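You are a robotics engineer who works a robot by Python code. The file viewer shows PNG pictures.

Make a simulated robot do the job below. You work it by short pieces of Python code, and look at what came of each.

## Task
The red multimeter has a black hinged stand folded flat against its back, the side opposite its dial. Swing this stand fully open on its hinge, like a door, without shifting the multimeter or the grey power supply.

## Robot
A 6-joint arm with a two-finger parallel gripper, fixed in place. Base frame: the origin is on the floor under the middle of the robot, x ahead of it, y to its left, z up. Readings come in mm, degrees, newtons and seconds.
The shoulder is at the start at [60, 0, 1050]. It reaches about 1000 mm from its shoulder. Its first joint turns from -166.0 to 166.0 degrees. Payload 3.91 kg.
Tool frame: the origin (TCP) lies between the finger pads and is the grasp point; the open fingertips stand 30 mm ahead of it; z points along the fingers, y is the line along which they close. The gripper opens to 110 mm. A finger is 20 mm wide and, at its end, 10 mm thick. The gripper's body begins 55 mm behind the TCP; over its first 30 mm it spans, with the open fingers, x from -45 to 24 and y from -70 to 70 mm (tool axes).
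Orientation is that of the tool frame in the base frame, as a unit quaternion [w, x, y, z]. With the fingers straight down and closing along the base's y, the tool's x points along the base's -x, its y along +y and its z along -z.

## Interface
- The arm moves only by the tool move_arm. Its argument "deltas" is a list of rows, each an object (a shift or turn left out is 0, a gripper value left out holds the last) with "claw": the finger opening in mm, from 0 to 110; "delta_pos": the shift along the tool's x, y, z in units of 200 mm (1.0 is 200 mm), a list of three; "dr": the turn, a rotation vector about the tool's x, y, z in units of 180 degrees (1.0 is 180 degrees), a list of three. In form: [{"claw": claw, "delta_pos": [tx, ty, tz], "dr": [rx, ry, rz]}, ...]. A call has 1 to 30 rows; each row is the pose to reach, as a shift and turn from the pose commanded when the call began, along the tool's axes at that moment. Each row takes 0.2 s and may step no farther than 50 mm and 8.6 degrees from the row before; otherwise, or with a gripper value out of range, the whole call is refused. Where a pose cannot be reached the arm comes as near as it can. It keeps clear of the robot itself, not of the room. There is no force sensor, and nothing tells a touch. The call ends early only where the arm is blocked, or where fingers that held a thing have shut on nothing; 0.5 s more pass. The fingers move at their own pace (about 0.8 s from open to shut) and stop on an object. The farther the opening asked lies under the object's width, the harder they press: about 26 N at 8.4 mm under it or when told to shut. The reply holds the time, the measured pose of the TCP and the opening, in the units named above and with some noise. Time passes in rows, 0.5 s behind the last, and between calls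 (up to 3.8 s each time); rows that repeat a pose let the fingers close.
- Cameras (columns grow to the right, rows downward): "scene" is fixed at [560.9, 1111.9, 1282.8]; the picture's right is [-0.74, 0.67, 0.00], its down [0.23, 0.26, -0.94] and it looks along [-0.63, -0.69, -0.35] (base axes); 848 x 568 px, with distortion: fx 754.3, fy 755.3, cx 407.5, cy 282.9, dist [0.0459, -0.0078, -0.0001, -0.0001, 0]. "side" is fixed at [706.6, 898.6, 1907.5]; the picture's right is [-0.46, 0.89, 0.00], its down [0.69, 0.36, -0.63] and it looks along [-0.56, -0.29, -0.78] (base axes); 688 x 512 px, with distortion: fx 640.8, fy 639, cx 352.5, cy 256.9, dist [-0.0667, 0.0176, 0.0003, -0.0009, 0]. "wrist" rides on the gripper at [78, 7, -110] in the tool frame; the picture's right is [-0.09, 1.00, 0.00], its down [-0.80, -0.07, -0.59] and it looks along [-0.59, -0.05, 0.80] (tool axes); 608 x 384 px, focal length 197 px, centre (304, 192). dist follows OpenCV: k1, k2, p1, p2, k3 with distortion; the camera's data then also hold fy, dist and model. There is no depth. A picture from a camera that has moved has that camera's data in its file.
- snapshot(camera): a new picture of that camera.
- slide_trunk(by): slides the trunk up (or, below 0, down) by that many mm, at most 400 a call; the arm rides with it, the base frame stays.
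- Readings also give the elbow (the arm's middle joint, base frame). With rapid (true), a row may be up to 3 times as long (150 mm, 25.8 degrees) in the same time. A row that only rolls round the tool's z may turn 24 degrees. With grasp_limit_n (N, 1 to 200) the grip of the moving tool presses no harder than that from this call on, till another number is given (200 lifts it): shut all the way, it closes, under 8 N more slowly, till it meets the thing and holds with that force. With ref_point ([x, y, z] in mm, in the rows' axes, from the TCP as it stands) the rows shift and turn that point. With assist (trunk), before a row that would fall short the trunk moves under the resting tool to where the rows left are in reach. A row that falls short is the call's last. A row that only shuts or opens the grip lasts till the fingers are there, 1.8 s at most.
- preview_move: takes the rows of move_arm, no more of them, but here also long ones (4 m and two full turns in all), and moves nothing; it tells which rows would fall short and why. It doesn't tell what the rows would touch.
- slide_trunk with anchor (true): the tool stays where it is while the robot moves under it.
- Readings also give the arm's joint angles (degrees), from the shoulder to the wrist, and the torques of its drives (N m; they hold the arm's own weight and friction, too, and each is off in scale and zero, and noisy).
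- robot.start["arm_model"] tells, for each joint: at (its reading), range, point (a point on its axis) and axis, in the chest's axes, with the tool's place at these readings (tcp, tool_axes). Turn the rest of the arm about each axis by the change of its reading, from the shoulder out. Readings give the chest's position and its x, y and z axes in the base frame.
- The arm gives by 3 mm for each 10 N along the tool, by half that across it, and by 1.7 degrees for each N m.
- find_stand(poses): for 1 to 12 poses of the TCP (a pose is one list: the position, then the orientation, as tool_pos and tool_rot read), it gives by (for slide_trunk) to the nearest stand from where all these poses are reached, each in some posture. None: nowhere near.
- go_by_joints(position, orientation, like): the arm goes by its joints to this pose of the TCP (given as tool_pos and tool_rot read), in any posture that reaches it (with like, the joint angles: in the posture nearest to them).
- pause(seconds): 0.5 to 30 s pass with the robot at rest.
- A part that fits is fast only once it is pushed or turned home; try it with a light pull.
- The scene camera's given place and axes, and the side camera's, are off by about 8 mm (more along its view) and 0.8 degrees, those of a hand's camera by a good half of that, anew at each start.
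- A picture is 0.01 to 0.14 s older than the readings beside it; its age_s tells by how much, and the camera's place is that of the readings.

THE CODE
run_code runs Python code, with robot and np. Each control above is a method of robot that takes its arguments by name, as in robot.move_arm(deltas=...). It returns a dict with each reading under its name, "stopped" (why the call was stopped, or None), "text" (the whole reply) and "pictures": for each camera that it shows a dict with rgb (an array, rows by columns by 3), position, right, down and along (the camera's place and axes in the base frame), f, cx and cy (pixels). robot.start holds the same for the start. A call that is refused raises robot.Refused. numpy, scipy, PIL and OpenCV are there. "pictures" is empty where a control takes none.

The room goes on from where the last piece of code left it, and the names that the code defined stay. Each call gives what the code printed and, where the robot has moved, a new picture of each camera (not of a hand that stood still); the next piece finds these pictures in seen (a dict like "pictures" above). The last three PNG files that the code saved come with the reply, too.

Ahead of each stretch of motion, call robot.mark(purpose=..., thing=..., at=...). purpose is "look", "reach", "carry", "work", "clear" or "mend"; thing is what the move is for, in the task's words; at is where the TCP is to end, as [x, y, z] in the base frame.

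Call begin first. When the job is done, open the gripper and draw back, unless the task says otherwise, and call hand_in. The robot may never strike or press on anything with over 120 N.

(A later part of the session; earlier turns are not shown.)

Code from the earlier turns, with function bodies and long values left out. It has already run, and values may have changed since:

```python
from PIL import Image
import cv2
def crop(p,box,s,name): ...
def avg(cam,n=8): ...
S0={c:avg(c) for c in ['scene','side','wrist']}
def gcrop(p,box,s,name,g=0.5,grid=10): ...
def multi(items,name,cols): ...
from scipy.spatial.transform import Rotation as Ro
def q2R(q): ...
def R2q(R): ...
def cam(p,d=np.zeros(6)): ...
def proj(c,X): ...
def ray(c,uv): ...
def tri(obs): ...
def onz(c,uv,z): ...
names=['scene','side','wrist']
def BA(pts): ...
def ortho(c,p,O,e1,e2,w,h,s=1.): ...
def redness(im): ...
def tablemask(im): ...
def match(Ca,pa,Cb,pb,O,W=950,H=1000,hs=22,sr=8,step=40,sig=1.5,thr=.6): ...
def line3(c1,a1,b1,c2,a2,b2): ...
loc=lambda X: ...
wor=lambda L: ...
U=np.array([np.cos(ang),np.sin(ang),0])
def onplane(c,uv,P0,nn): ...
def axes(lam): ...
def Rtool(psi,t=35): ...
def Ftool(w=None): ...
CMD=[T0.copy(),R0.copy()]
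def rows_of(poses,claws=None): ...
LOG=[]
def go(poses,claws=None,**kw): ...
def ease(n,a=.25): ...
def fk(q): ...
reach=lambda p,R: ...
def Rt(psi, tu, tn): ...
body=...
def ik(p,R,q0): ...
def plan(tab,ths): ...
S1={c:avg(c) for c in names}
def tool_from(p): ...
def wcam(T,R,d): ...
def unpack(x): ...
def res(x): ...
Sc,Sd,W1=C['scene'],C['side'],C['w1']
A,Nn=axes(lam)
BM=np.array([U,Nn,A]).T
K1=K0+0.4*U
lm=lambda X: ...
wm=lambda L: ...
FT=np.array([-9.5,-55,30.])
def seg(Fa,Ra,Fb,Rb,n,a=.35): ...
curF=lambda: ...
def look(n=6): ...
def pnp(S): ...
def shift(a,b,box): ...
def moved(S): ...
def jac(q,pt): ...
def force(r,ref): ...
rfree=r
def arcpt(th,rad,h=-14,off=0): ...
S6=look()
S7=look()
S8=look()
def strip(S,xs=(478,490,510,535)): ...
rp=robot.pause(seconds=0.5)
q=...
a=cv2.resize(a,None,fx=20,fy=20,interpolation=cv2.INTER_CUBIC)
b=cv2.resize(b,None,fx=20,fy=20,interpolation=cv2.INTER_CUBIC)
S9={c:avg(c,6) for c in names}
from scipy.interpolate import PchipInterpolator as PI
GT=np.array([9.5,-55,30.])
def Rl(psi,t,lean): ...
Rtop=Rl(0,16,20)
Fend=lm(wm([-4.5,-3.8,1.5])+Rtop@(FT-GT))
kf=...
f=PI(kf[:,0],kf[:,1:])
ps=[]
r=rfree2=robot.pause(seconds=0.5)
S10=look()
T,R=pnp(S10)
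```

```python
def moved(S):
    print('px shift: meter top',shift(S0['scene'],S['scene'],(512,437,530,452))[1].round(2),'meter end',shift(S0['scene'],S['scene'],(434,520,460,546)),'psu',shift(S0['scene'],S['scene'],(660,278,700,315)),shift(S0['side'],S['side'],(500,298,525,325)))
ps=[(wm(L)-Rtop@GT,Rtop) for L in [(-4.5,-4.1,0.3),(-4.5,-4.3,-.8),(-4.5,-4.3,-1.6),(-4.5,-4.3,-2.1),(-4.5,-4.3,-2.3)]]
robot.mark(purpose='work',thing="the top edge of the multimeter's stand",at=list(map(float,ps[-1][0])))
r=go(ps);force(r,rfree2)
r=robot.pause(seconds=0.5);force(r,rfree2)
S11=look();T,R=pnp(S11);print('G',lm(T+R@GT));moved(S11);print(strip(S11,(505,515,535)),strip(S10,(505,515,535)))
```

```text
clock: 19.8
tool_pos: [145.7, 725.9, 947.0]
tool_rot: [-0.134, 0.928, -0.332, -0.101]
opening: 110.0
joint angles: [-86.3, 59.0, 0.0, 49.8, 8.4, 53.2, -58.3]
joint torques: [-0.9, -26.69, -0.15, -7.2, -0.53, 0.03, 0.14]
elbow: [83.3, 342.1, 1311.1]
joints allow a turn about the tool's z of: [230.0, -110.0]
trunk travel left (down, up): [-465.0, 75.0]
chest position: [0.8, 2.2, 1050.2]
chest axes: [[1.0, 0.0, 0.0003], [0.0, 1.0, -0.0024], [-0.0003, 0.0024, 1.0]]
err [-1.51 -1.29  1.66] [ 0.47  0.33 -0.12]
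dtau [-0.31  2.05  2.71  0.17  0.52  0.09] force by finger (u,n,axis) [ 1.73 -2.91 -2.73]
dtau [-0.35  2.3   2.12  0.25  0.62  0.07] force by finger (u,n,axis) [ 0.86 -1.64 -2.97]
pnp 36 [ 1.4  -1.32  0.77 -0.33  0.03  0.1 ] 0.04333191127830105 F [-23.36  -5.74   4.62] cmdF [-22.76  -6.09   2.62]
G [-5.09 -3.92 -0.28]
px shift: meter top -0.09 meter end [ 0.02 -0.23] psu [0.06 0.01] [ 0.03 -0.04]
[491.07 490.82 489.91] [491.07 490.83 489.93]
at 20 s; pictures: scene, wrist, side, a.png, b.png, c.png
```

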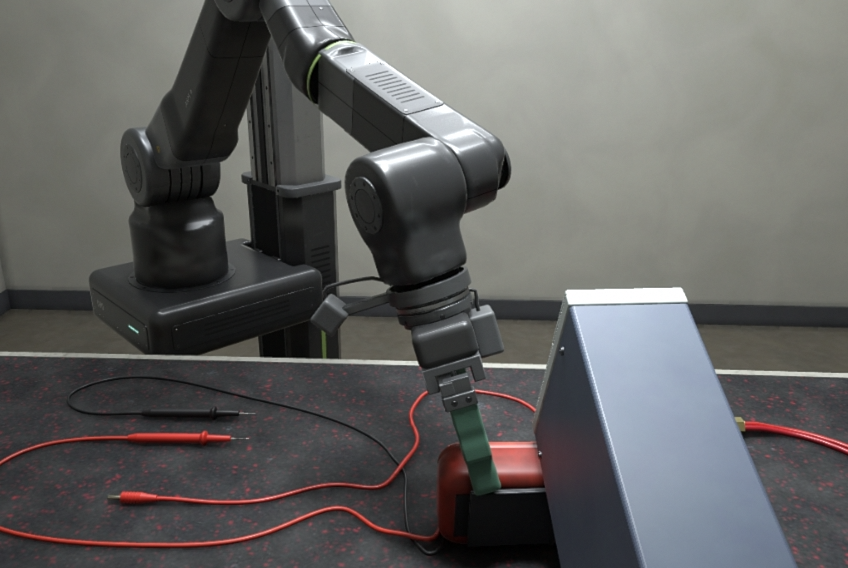

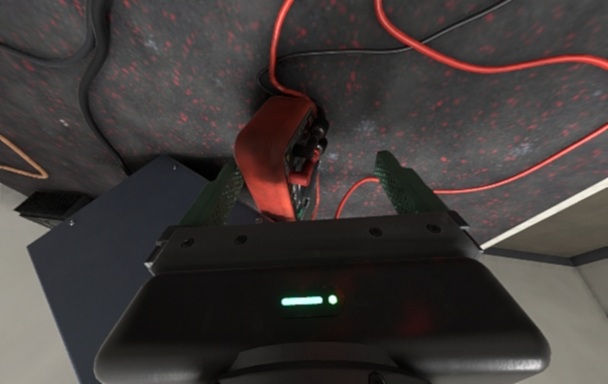

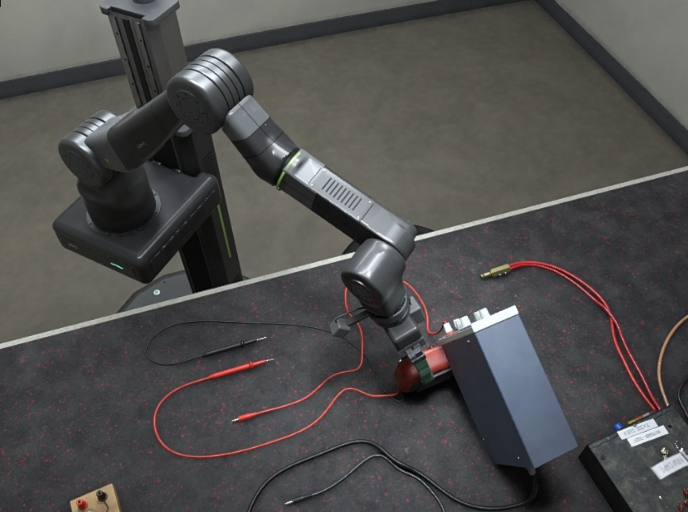

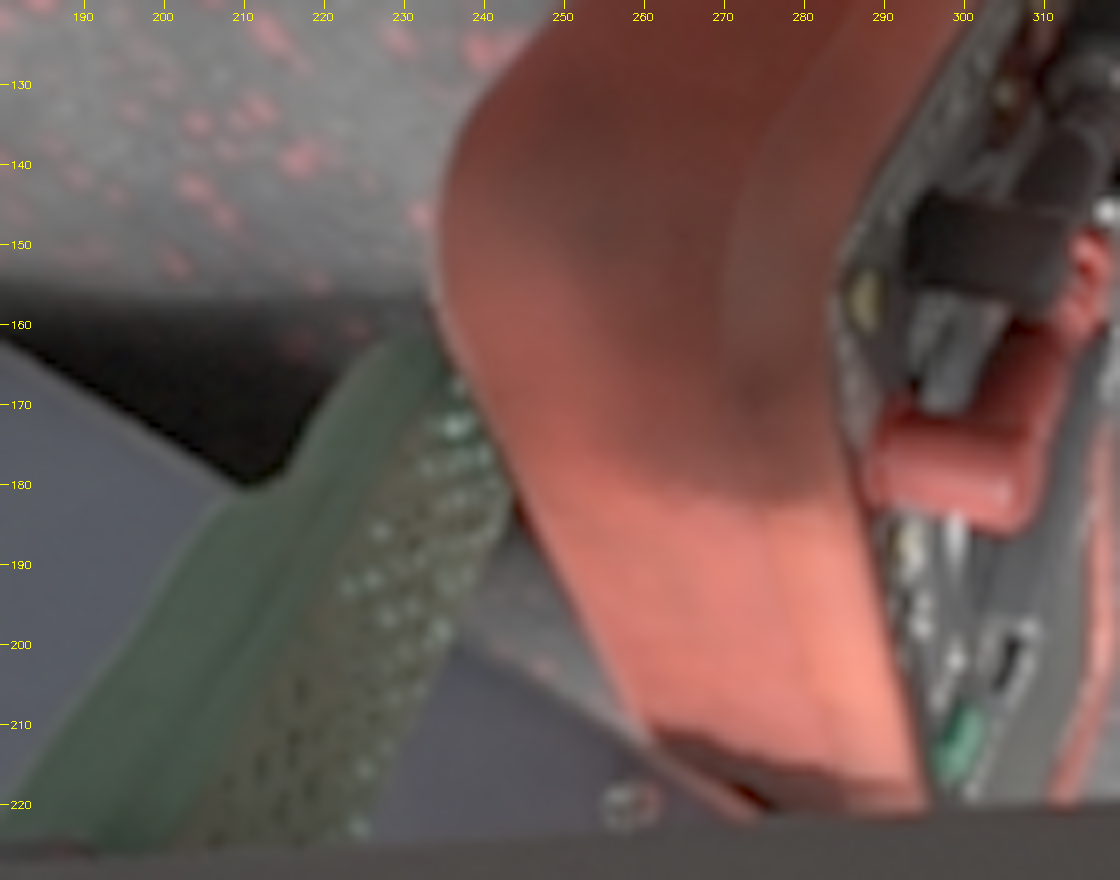

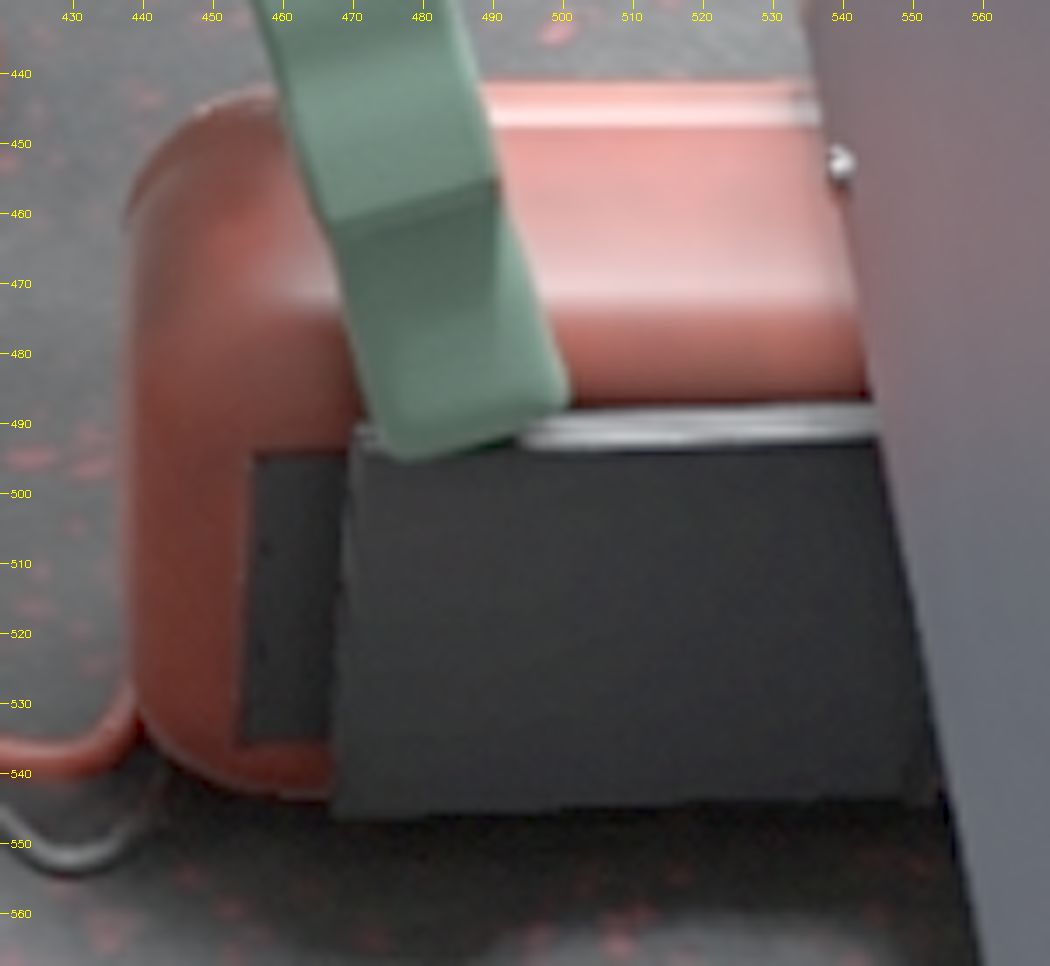

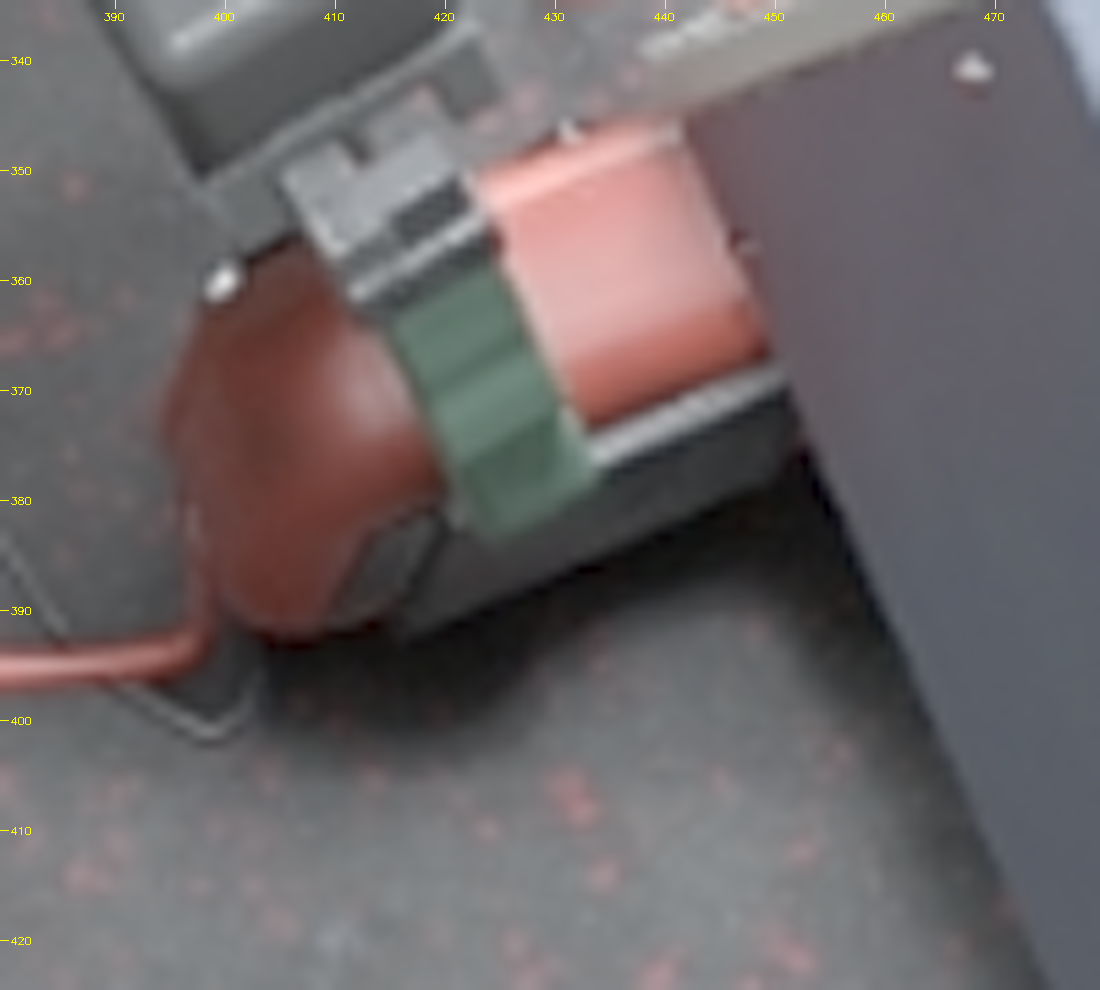

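```python
ps=[(wm(L)-Rtop@GT,Rtop) for L in [(-4.6,-4.3,-3.1),(-4.7,-4.2,-3.7),(-4.7,-3.8,-3.9),(-4.7,-3.2,-3.9),(-4.75,-2.6,-3.9),(-4.8,-2.2,-3.9),(-4.8,-2.0,-3.9)]]
robot.mark(purpose='work',thing="the multimeter's black hinged stand",at=list(map(float,ps[-1][0])))
r=go(ps);force(r,rfree2)
S12=look();T,R=pnp(S12);print('G',lm(T+R@GT));moved(S12);print(strip(S12,(505,515,535)))
```

```text
clock: 21.8
tool_pos: [147.7, 727.0, 946.3]
tool_rot: [-0.137, 0.928, -0.332, -0.1]
opening: 110.0
joint angles: [-86.3, 59.1, 0.0, 49.7, 8.3, 53.0, -58.3]
joint torques: [-0.62, -24.66, -0.27, -7.19, -0.43, 0.05, 0.09]
elbow: [82.3, 344.6, 1310.2]
joints allow a turn about the tool's z of: [230.0, -110.0]
trunk travel left (down, up): [-465.0, 75.0]
chest position: [0.7, 1.9, 1050.2]
chest axes: [[1.0, 0.0001, 0.0004], [-0.0001, 1.0, -0.0021], [-0.0004, 0.0021, 1.0]]
err [-0.41 -1.14  2.93] [ 0.83  0.34 -0.17]
dtau [-0.03  4.08  2.72  0.27  0.54  0.04] force by finger (u,n,axis) [ 0.4   0.24 -5.16]
pnp 33 [ 0.73  0.05  0.45 -0.37  0.05  0.13] 0.04820721723482535 F [-23.31  -4.6    4.3 ] cmdF [-23.06  -3.79   1.02]
G [-5.05 -2.77 -0.61]
px shift: meter top -0.11 meter end [ 0.06 -0.23] psu [0.07 0.04] [-0.01 -0.03]
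[491.91 491.5  490.33]
at 22 s; pictures: scene, wrist, side, a.png, b.png, c.png
```

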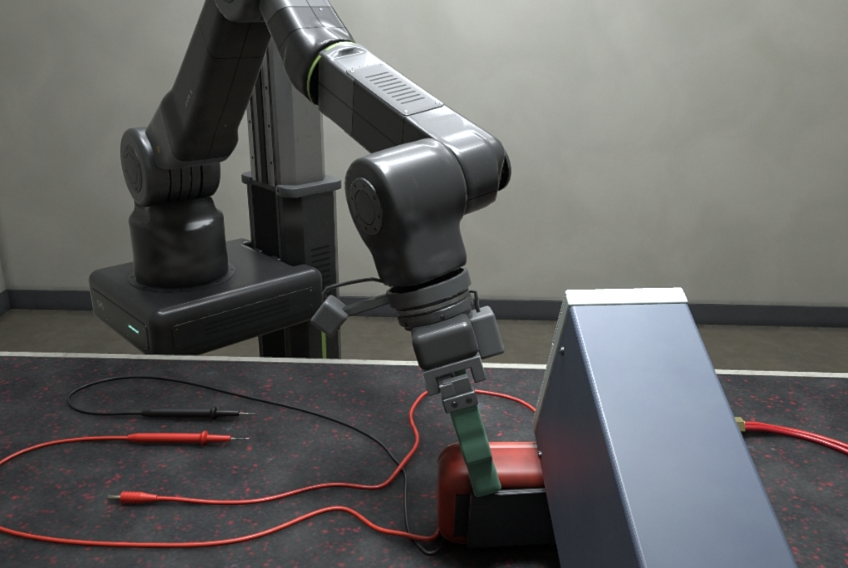

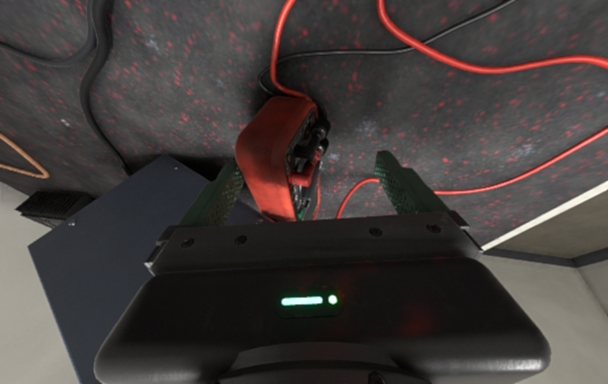

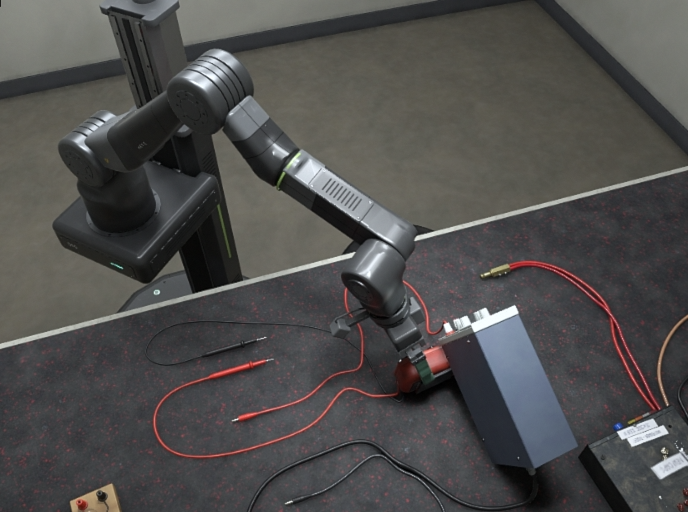

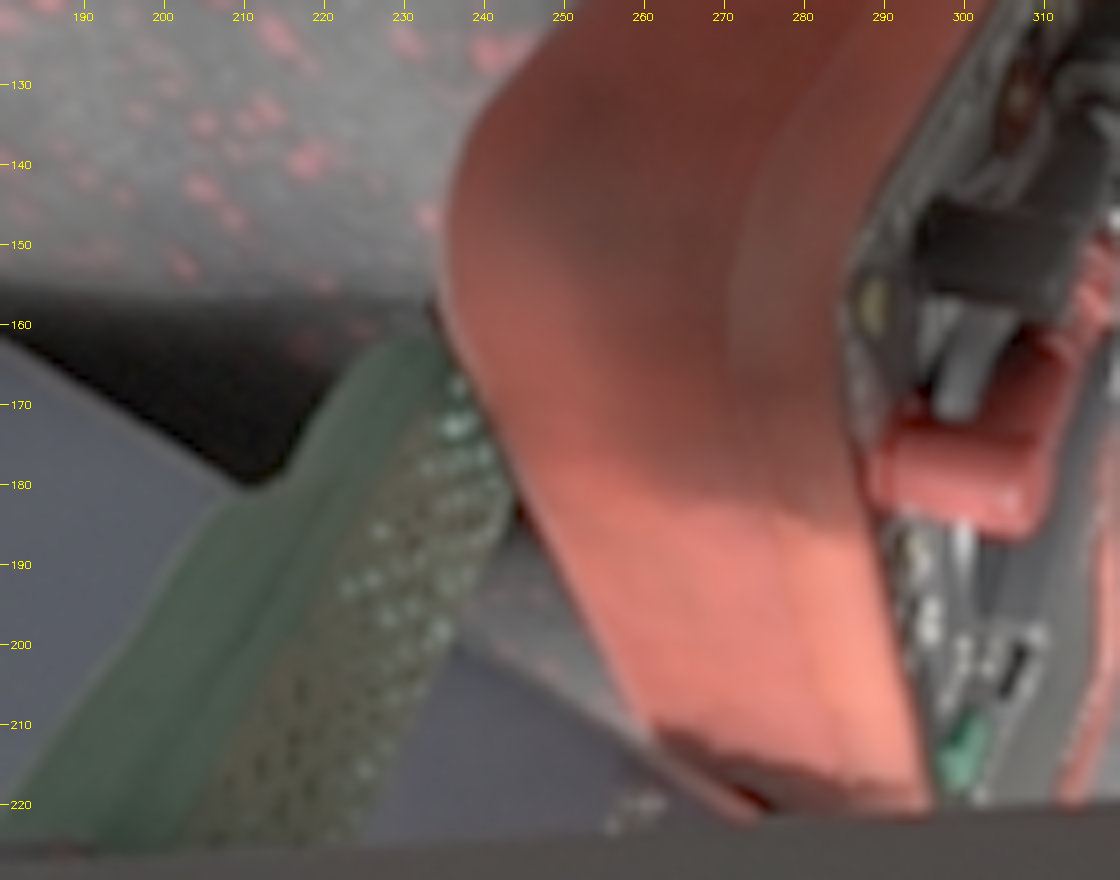

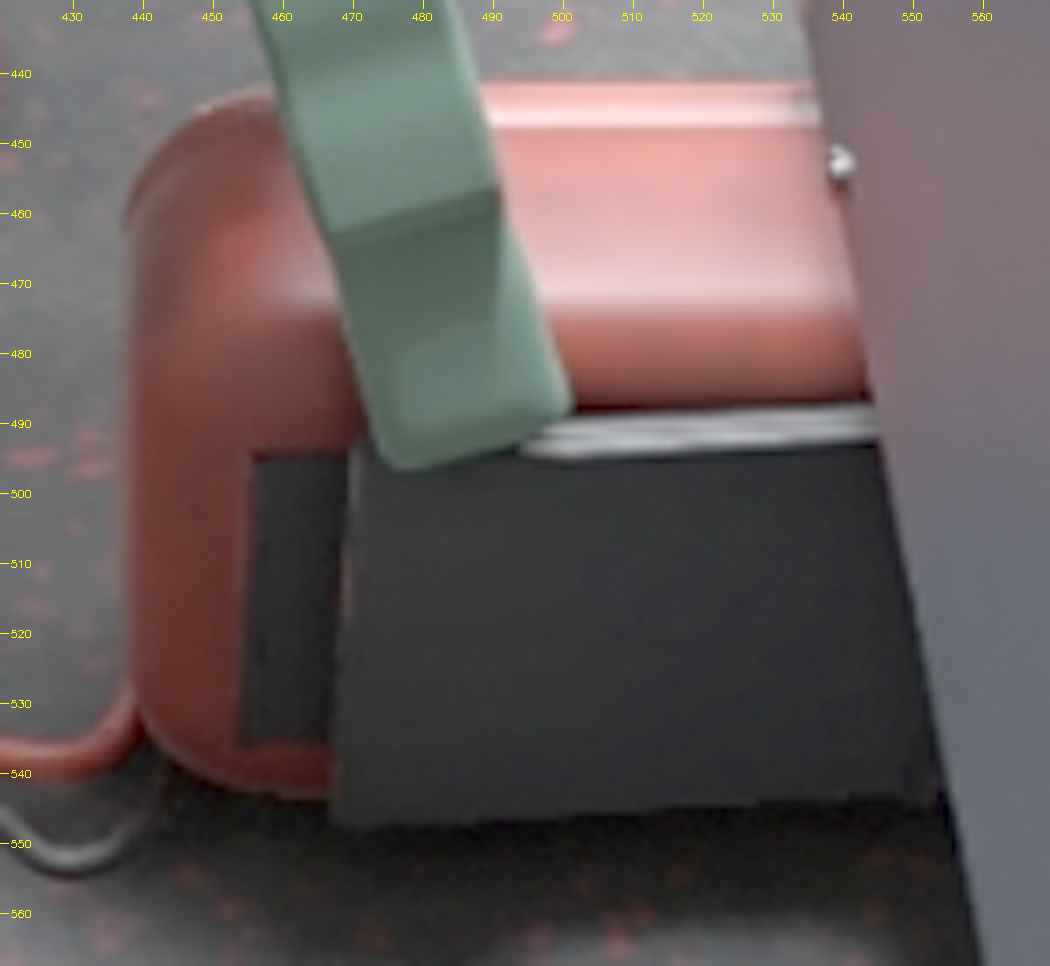

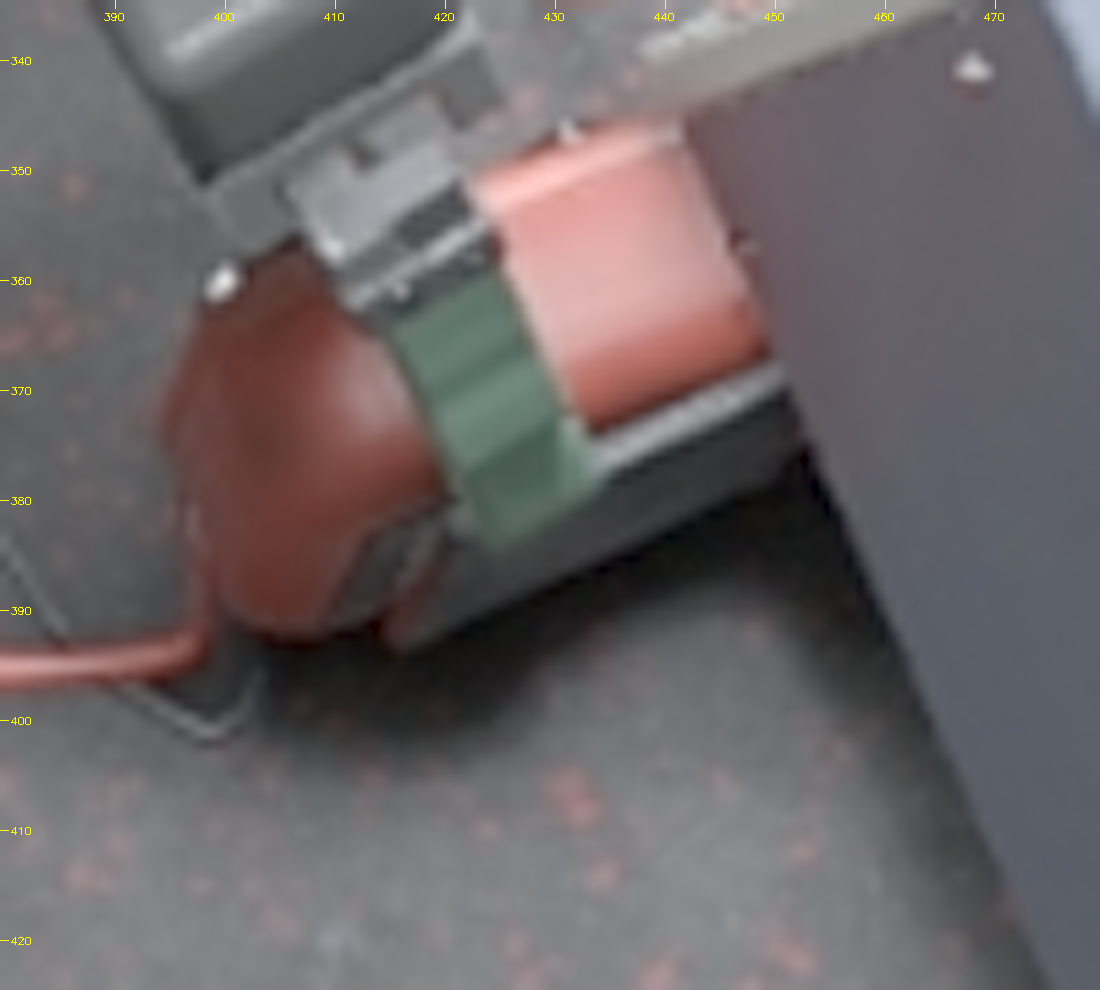

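```python
HG=np.array([-68.,-6.])
g0=np.array([-4.8,-2.0])-HG; RAD=np.linalg.norm(g0); TH0=np.degrees(np.arctan2(g0[1],g0[0]));print(RAD,TH0)
def tpose(th,h,rad=None,psi=None,t=16,lean=20):
    R=Rl(th-TH0 if psi is None else psi,t,lean);return arcpt(th,rad or RAD,h)-R@GT,R
ofing=np.array([[x_,y,z] for x_ in(-10,10) for y in(55,65) for z in (30,0)])
for th in (TH0,18,30,45,60,75):
    p,R=tpose(th,-3);L=loc(p+ofing@R.T);print(round(th),'reach',reach(p,R).round(),'other',L.min(0),L.max(0),'body umin',loc(p+body@R.T)[:,0].min().round(),'finger umin',loc(p+(ofing*[1,-1,1])@R.T)[:,0].min().round())
n=9;ss=ease(n,.3)
ps=[tpose(TH0+(18-TH0)*s,-3.9+0.9*s) for s in ss]
print(robot.preview_move(deltas=rows_of(ps+[tpose(t,-3) for t in range(22,76,4)]))['text'])
robot.mark(purpose='work',thing="the multimeter's black hinged stand",at=list(map(float,ps[-1][0])))
r=go(ps)
def look(n=6):
    S={c:avg(c,n) for c in names}
    gcrop(S['wrist'],(170,70,420,230),5,'a.png',0.55)
    gcrop(S['scene'],(420,430,590,568),7,'b.png',0.5)
    gcrop(S['side'],(380,335,490,435),10,'c.png',0.55)
    return S
S13=look();T,R=pnp(S13);print('G',lm(T+R@GT),lm(CMD[0]+CMD[1]@GT));moved(S13)
```

```text
63.326455766922564 3.6214847041173397
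4 reach 680.0 other [ -23.14 -126.61   41.99] [   4.35 -110.8    77.56] body umin -33.0 finger umin -23.0
18 reach 694.0 other [   0.59 -110.     38.66] [ 31.54 -92.16  74.68] body umin -20.0 finger umin -27.0
30 reach 714.0 other [ 17.19 -91.19  35.12] [ 49.54 -72.75  71.48] body umin -19.0 finger umin -33.0
45 reach 749.0 other [ 32.66 -65.47  29.97] [ 64.77 -42.12  66.69] body umin -25.0 finger umin -42.0
60 reach 790.0 other [ 41.29 -36.53  24.36] [70.98 -8.81 61.33] body umin -33.0 finger umin -53.0
75 reach 833.0 other [42.5  -5.97 18.67] [67.75 24.53 55.76] body umin -44.0 finger umin -64.0
would fall short: row 21, 22, 23 (row 21: joint 3 at its end (1 is at the shoulder); short by 8.0 mm and 4.0 degrees; no clear posture reaches the last pose from here; it does with the tool turned by [25.0, -7.0, -15.0] degrees about the base axes; with assist the robot looks for a place from which the rows are in reach)
clock: 23.8
tool_pos: [168.1, 733.2, 943.8]
tool_rot: [-0.129, 0.958, -0.218, -0.135]
opening: 110.0
joint angles: [-82.6, 61.4, 0.0, 44.5, 16.3, 58.4, -78.4]
joint torques: [-0.39, -26.35, -0.53, -7.92, -0.52, 0.14, 0.13]
elbow: [106.9, 349.7, 1298.3]
joints allow a turn about the tool's z of: [250.0, -90.0]
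trunk travel left (down, up): [-465.0, 75.0]
chest position: [0.9, 2.1, 1050.2]
chest axes: [[1.0, 0.0002, 0.0002], [-0.0002, 1.0, -0.0023], [-0.0002, 0.0023, 1.0]]
err [-1.55 -0.34  2.55] [ 0.5   0.31 -0.42]
pnp 31 [ 0.68 -0.02  0.85 -0.24 -0.08 -0.01] 0.061025333659387115 F [-25.51   7.04   3.84] cmdF [-25.02   7.3    1.92]
G [-8.22 13.22 -1.07] [-7.77 13.57 -3.  ]
px shift: meter top -0.04 meter end [ 0.06 -0.04] psu [0.09 0.03] [-0.01 -0.04]
at 24 s; pictures: scene, wrist, side, a.png, b.png, c.png
```

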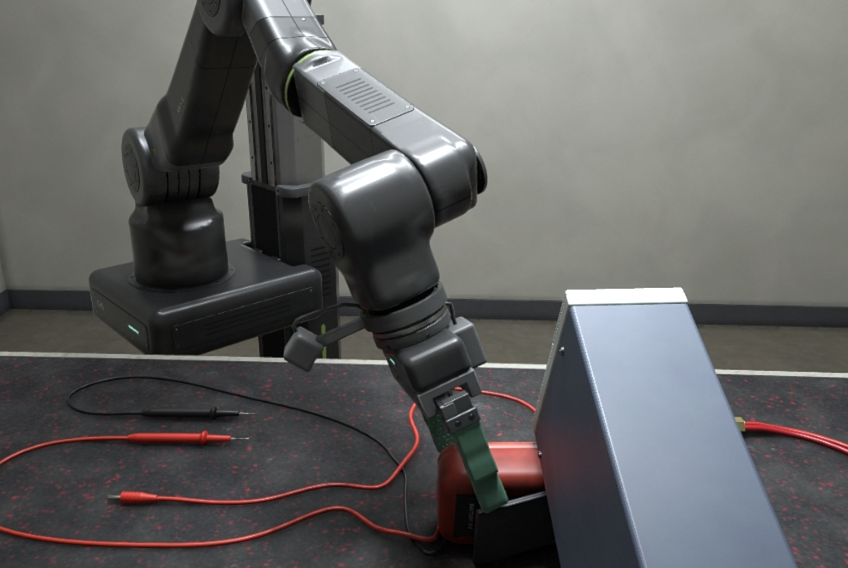

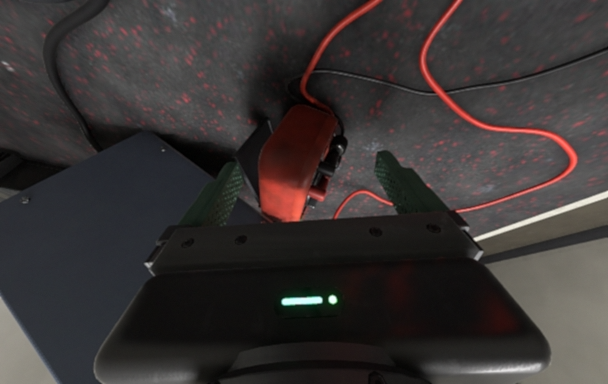

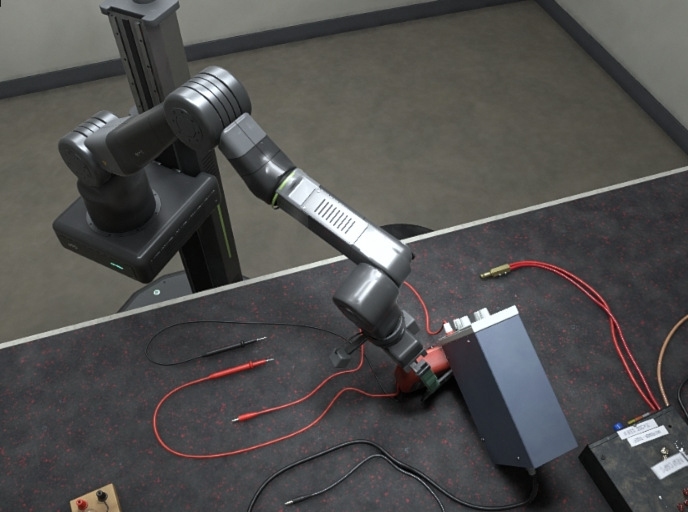

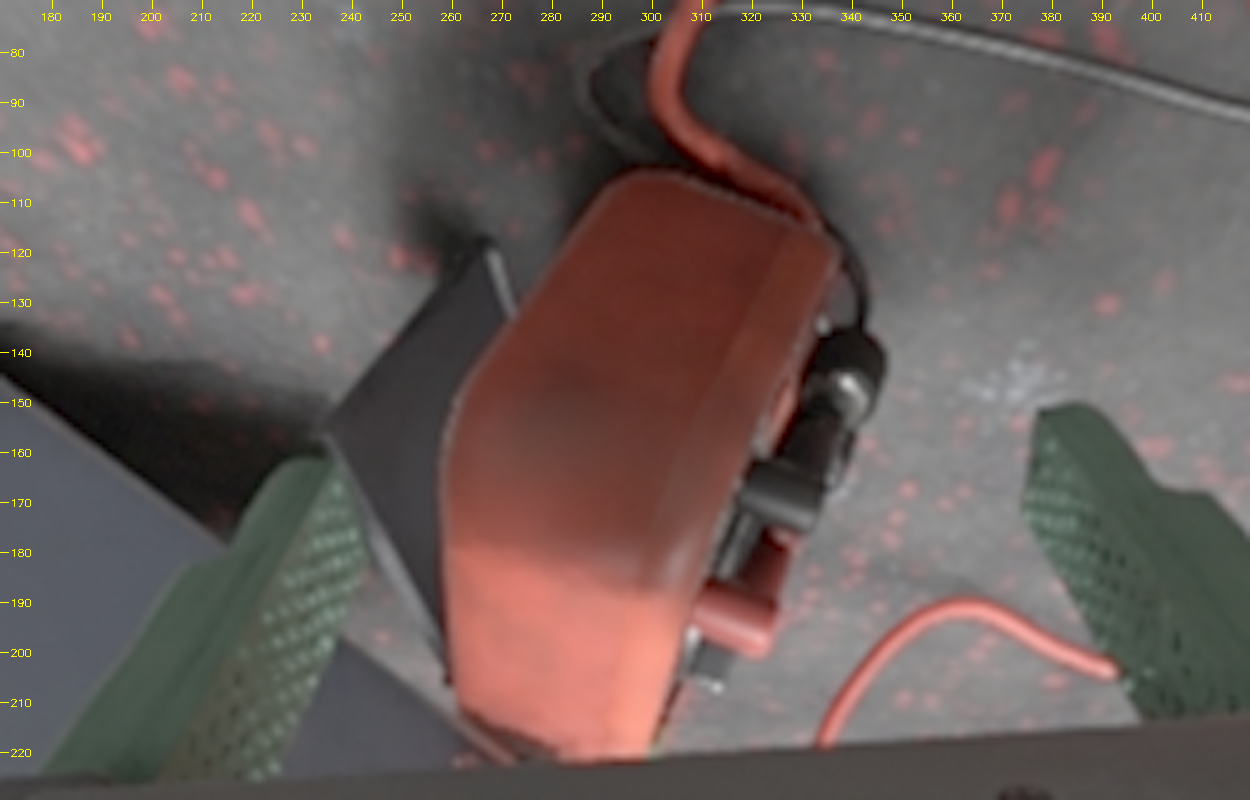

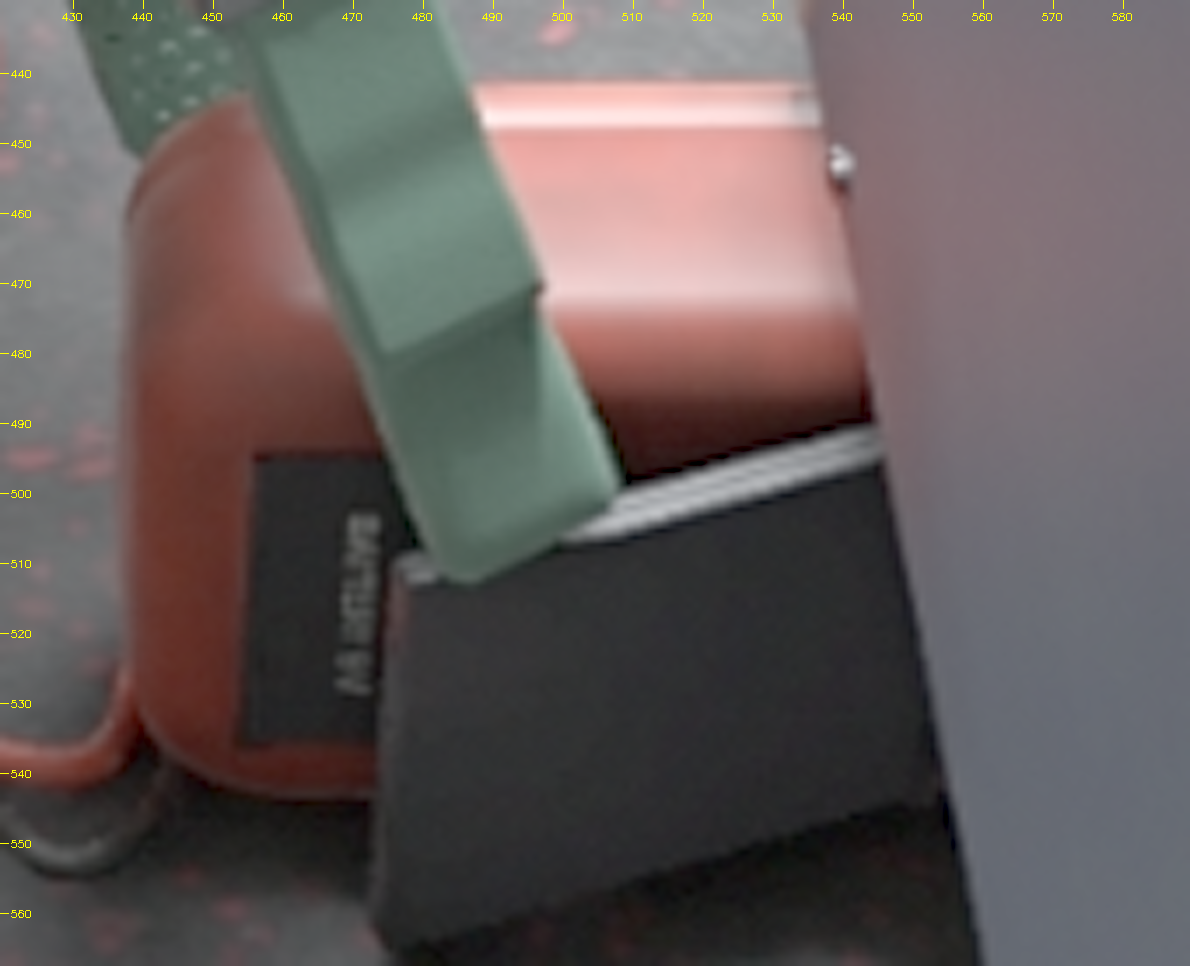

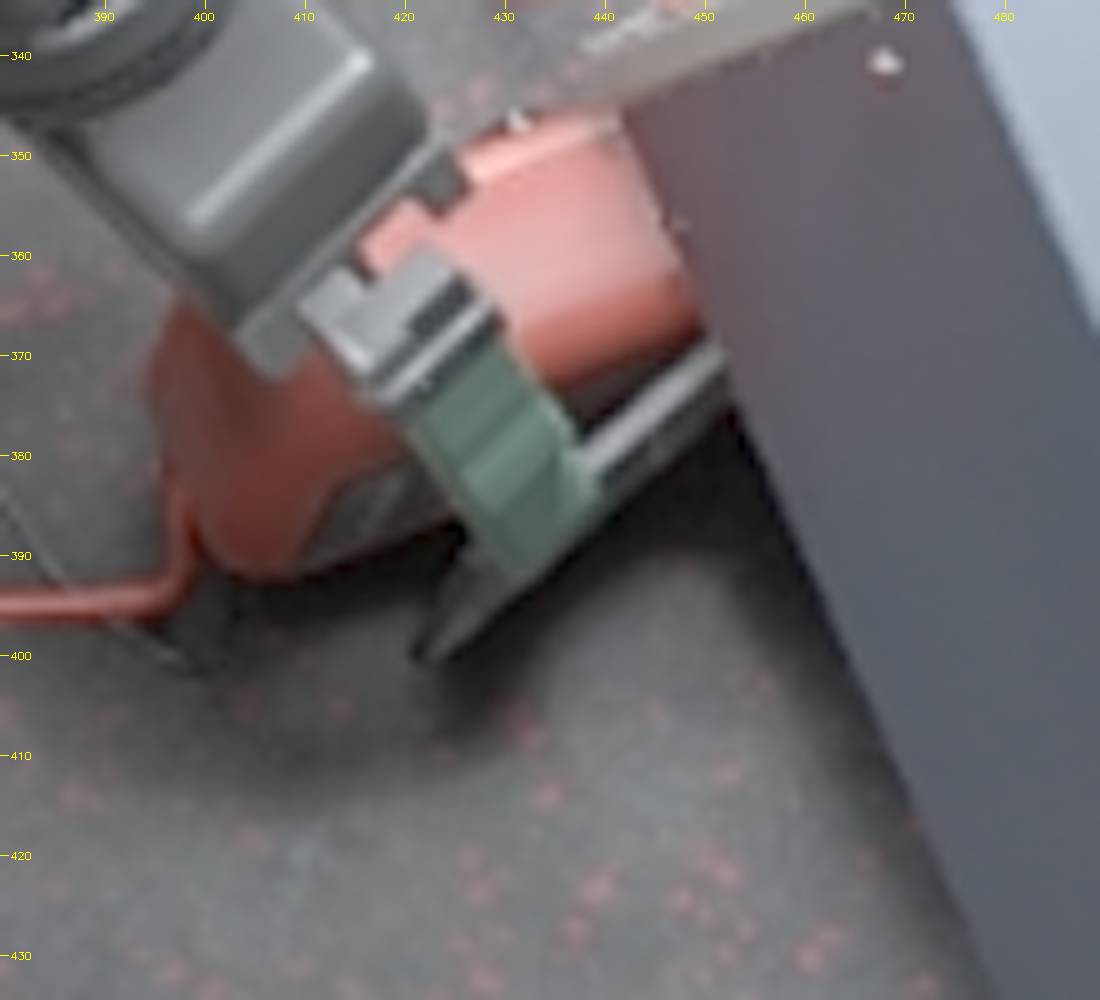

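```python
def sched(th):
    return dict(psi=np.interp(th,[18,30,45,60,70],[18-TH0,25.5,37.5,46,50]),t=np.interp(th,[18,30,45,60,70],[16,15,11,7,5]),lean=20)
for th in (18,30,38,45,52,60,70):
    p,R=tpose(th,-3,**sched(th));L=loc(p+ofing@R.T);print(round(th),'reach',reach(p,R).round(),'other',L[L[:,0].argmin()],L[:,2].min().round(),'body umin',loc(p+body@R.T)[:,0].min().round(),'finger umin',loc(p+(ofing*[1,-1,1])@R.T)[:,0].min().round())
def stand_line(S,xs):
    g=S['scene']['f32'];o=[]
    for x_ in xs:
        col=g[484:566,x_-1:x_+2].mean(1);v=np.clip(col[:,2]-50,0,None)*(col[:,2]>col[:,1]-3)*(col[:,0]<col[:,2]+15)
        if v.sum()>30:o.append(lm(onplane(Sc,(x_,484+(v*np.arange(len(v))).sum()/v.sum()),K1,A))[:2])
    o=np.array(o);k=np.polyfit(o[:,0],o[:,1],1);return np.degrees(np.arctan(k[0])),k,len(o)
l0=stand_line(S0,range(476,542,3));l1=stand_line(S13,range(512,542,2));print(l0,l1)
uh=(l1[1][1]-l0[1][1])/(l0[1][0]-l1[1][0]);print('hinge',uh,np.polyval(l0[1],uh))
def swing(a,b,h0,h1,n):
    ps=[tpose(a+(b-a)*s,h0+(h1-h0)*s,**sched(a+(b-a)*s)) for s in ease(n,.3)]
    robot.mark(purpose='work',thing="the multimeter's black hinged stand",at=list(map(float,ps[-1][0])))
    return go(ps)
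r=swing(18,30,-3,-3,8)
S14=look();T,R=pnp(S14);print('G',lm(T+R@GT),lm(CMD[0]+CMD[1]@GT));moved(S14);print(stand_line(S14,range(522,543,2)))
```

```text
18 reach 694.0 other [  0.59 -97.76  46.69] 39.0 body umin -20.0 finger umin -27.0
30 reach 714.0 other [ 15.49 -82.36  43.66] 35.0 body umin -21.0 finger umin -33.0
38 reach 727.0 other [ 21.57 -71.42  41.06] 33.0 body umin -27.0 finger umin -38.0
45 reach 739.0 other [ 25.69 -61.49  38.72] 31.0 body umin -32.0 finger umin -43.0
52 reach 748.0 other [ 26.11 -52.93  36.61] 29.0 body umin -38.0 finger umin -49.0
60 reach 757.0 other [ 25.56 -43.55  34.27] 27.0 body umin -46.0 finger umin -56.0
70 reach 767.0 other [ 21.2  -34.54  32.04] 25.0 body umin -56.0 finger umin -65.0
(np.float64(1.9004966902182219), array([ 0.03, -2.98]), 22) (np.float64(18.269080695029704), array([ 0.33, 17.45]), 15)
hinge -68.7853718415806 -5.262069876991344
clock: 25.6
tool_pos: [182.1, 740.4, 940.0]
tool_rot: [-0.123, 0.972, -0.125, -0.155]
opening: 110.0
joint angles: [-80.4, 64.4, 0.0, 38.3, 20.2, 64.7, -91.7]
joint torques: [-0.99, -28.32, -0.09, -8.37, -0.4, 0.16, 0.05]
elbow: [121.1, 358.9, 1278.0]
joints allow a turn about the tool's z of: [260.0, -80.0]
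trunk travel left (down, up): [-465.0, 75.0]
chest position: [1.2, 2.4, 1050.2]
chest axes: [[1.0, 0.0001, 0.0], [-0.0001, 1.0, -0.0025], [0.0, 0.0025, 1.0]]
err [-1.18 -1.34  1.52] [ 0.4   0.67 -0.23]
pnp 31 [-0.01 -1.19  0.76 -0.21 -0.02 -0.05] 0.08262898512995775 F [-29.24  15.94   3.14] cmdF [-29.    16.24   1.62]
G [-13.4   25.34  -1.5 ] [-13.16  25.66  -3.  ]
px shift: meter top 0.04 meter end [-0.34 -0.12] psu [0.11 0.06] [ 0.03 -0.01]
(np.float64(30.471508088865267), array([ 0.59, 35.41]), 11)
at 26 s; pictures: scene, wrist, side, a.png, b.png, c.png
```

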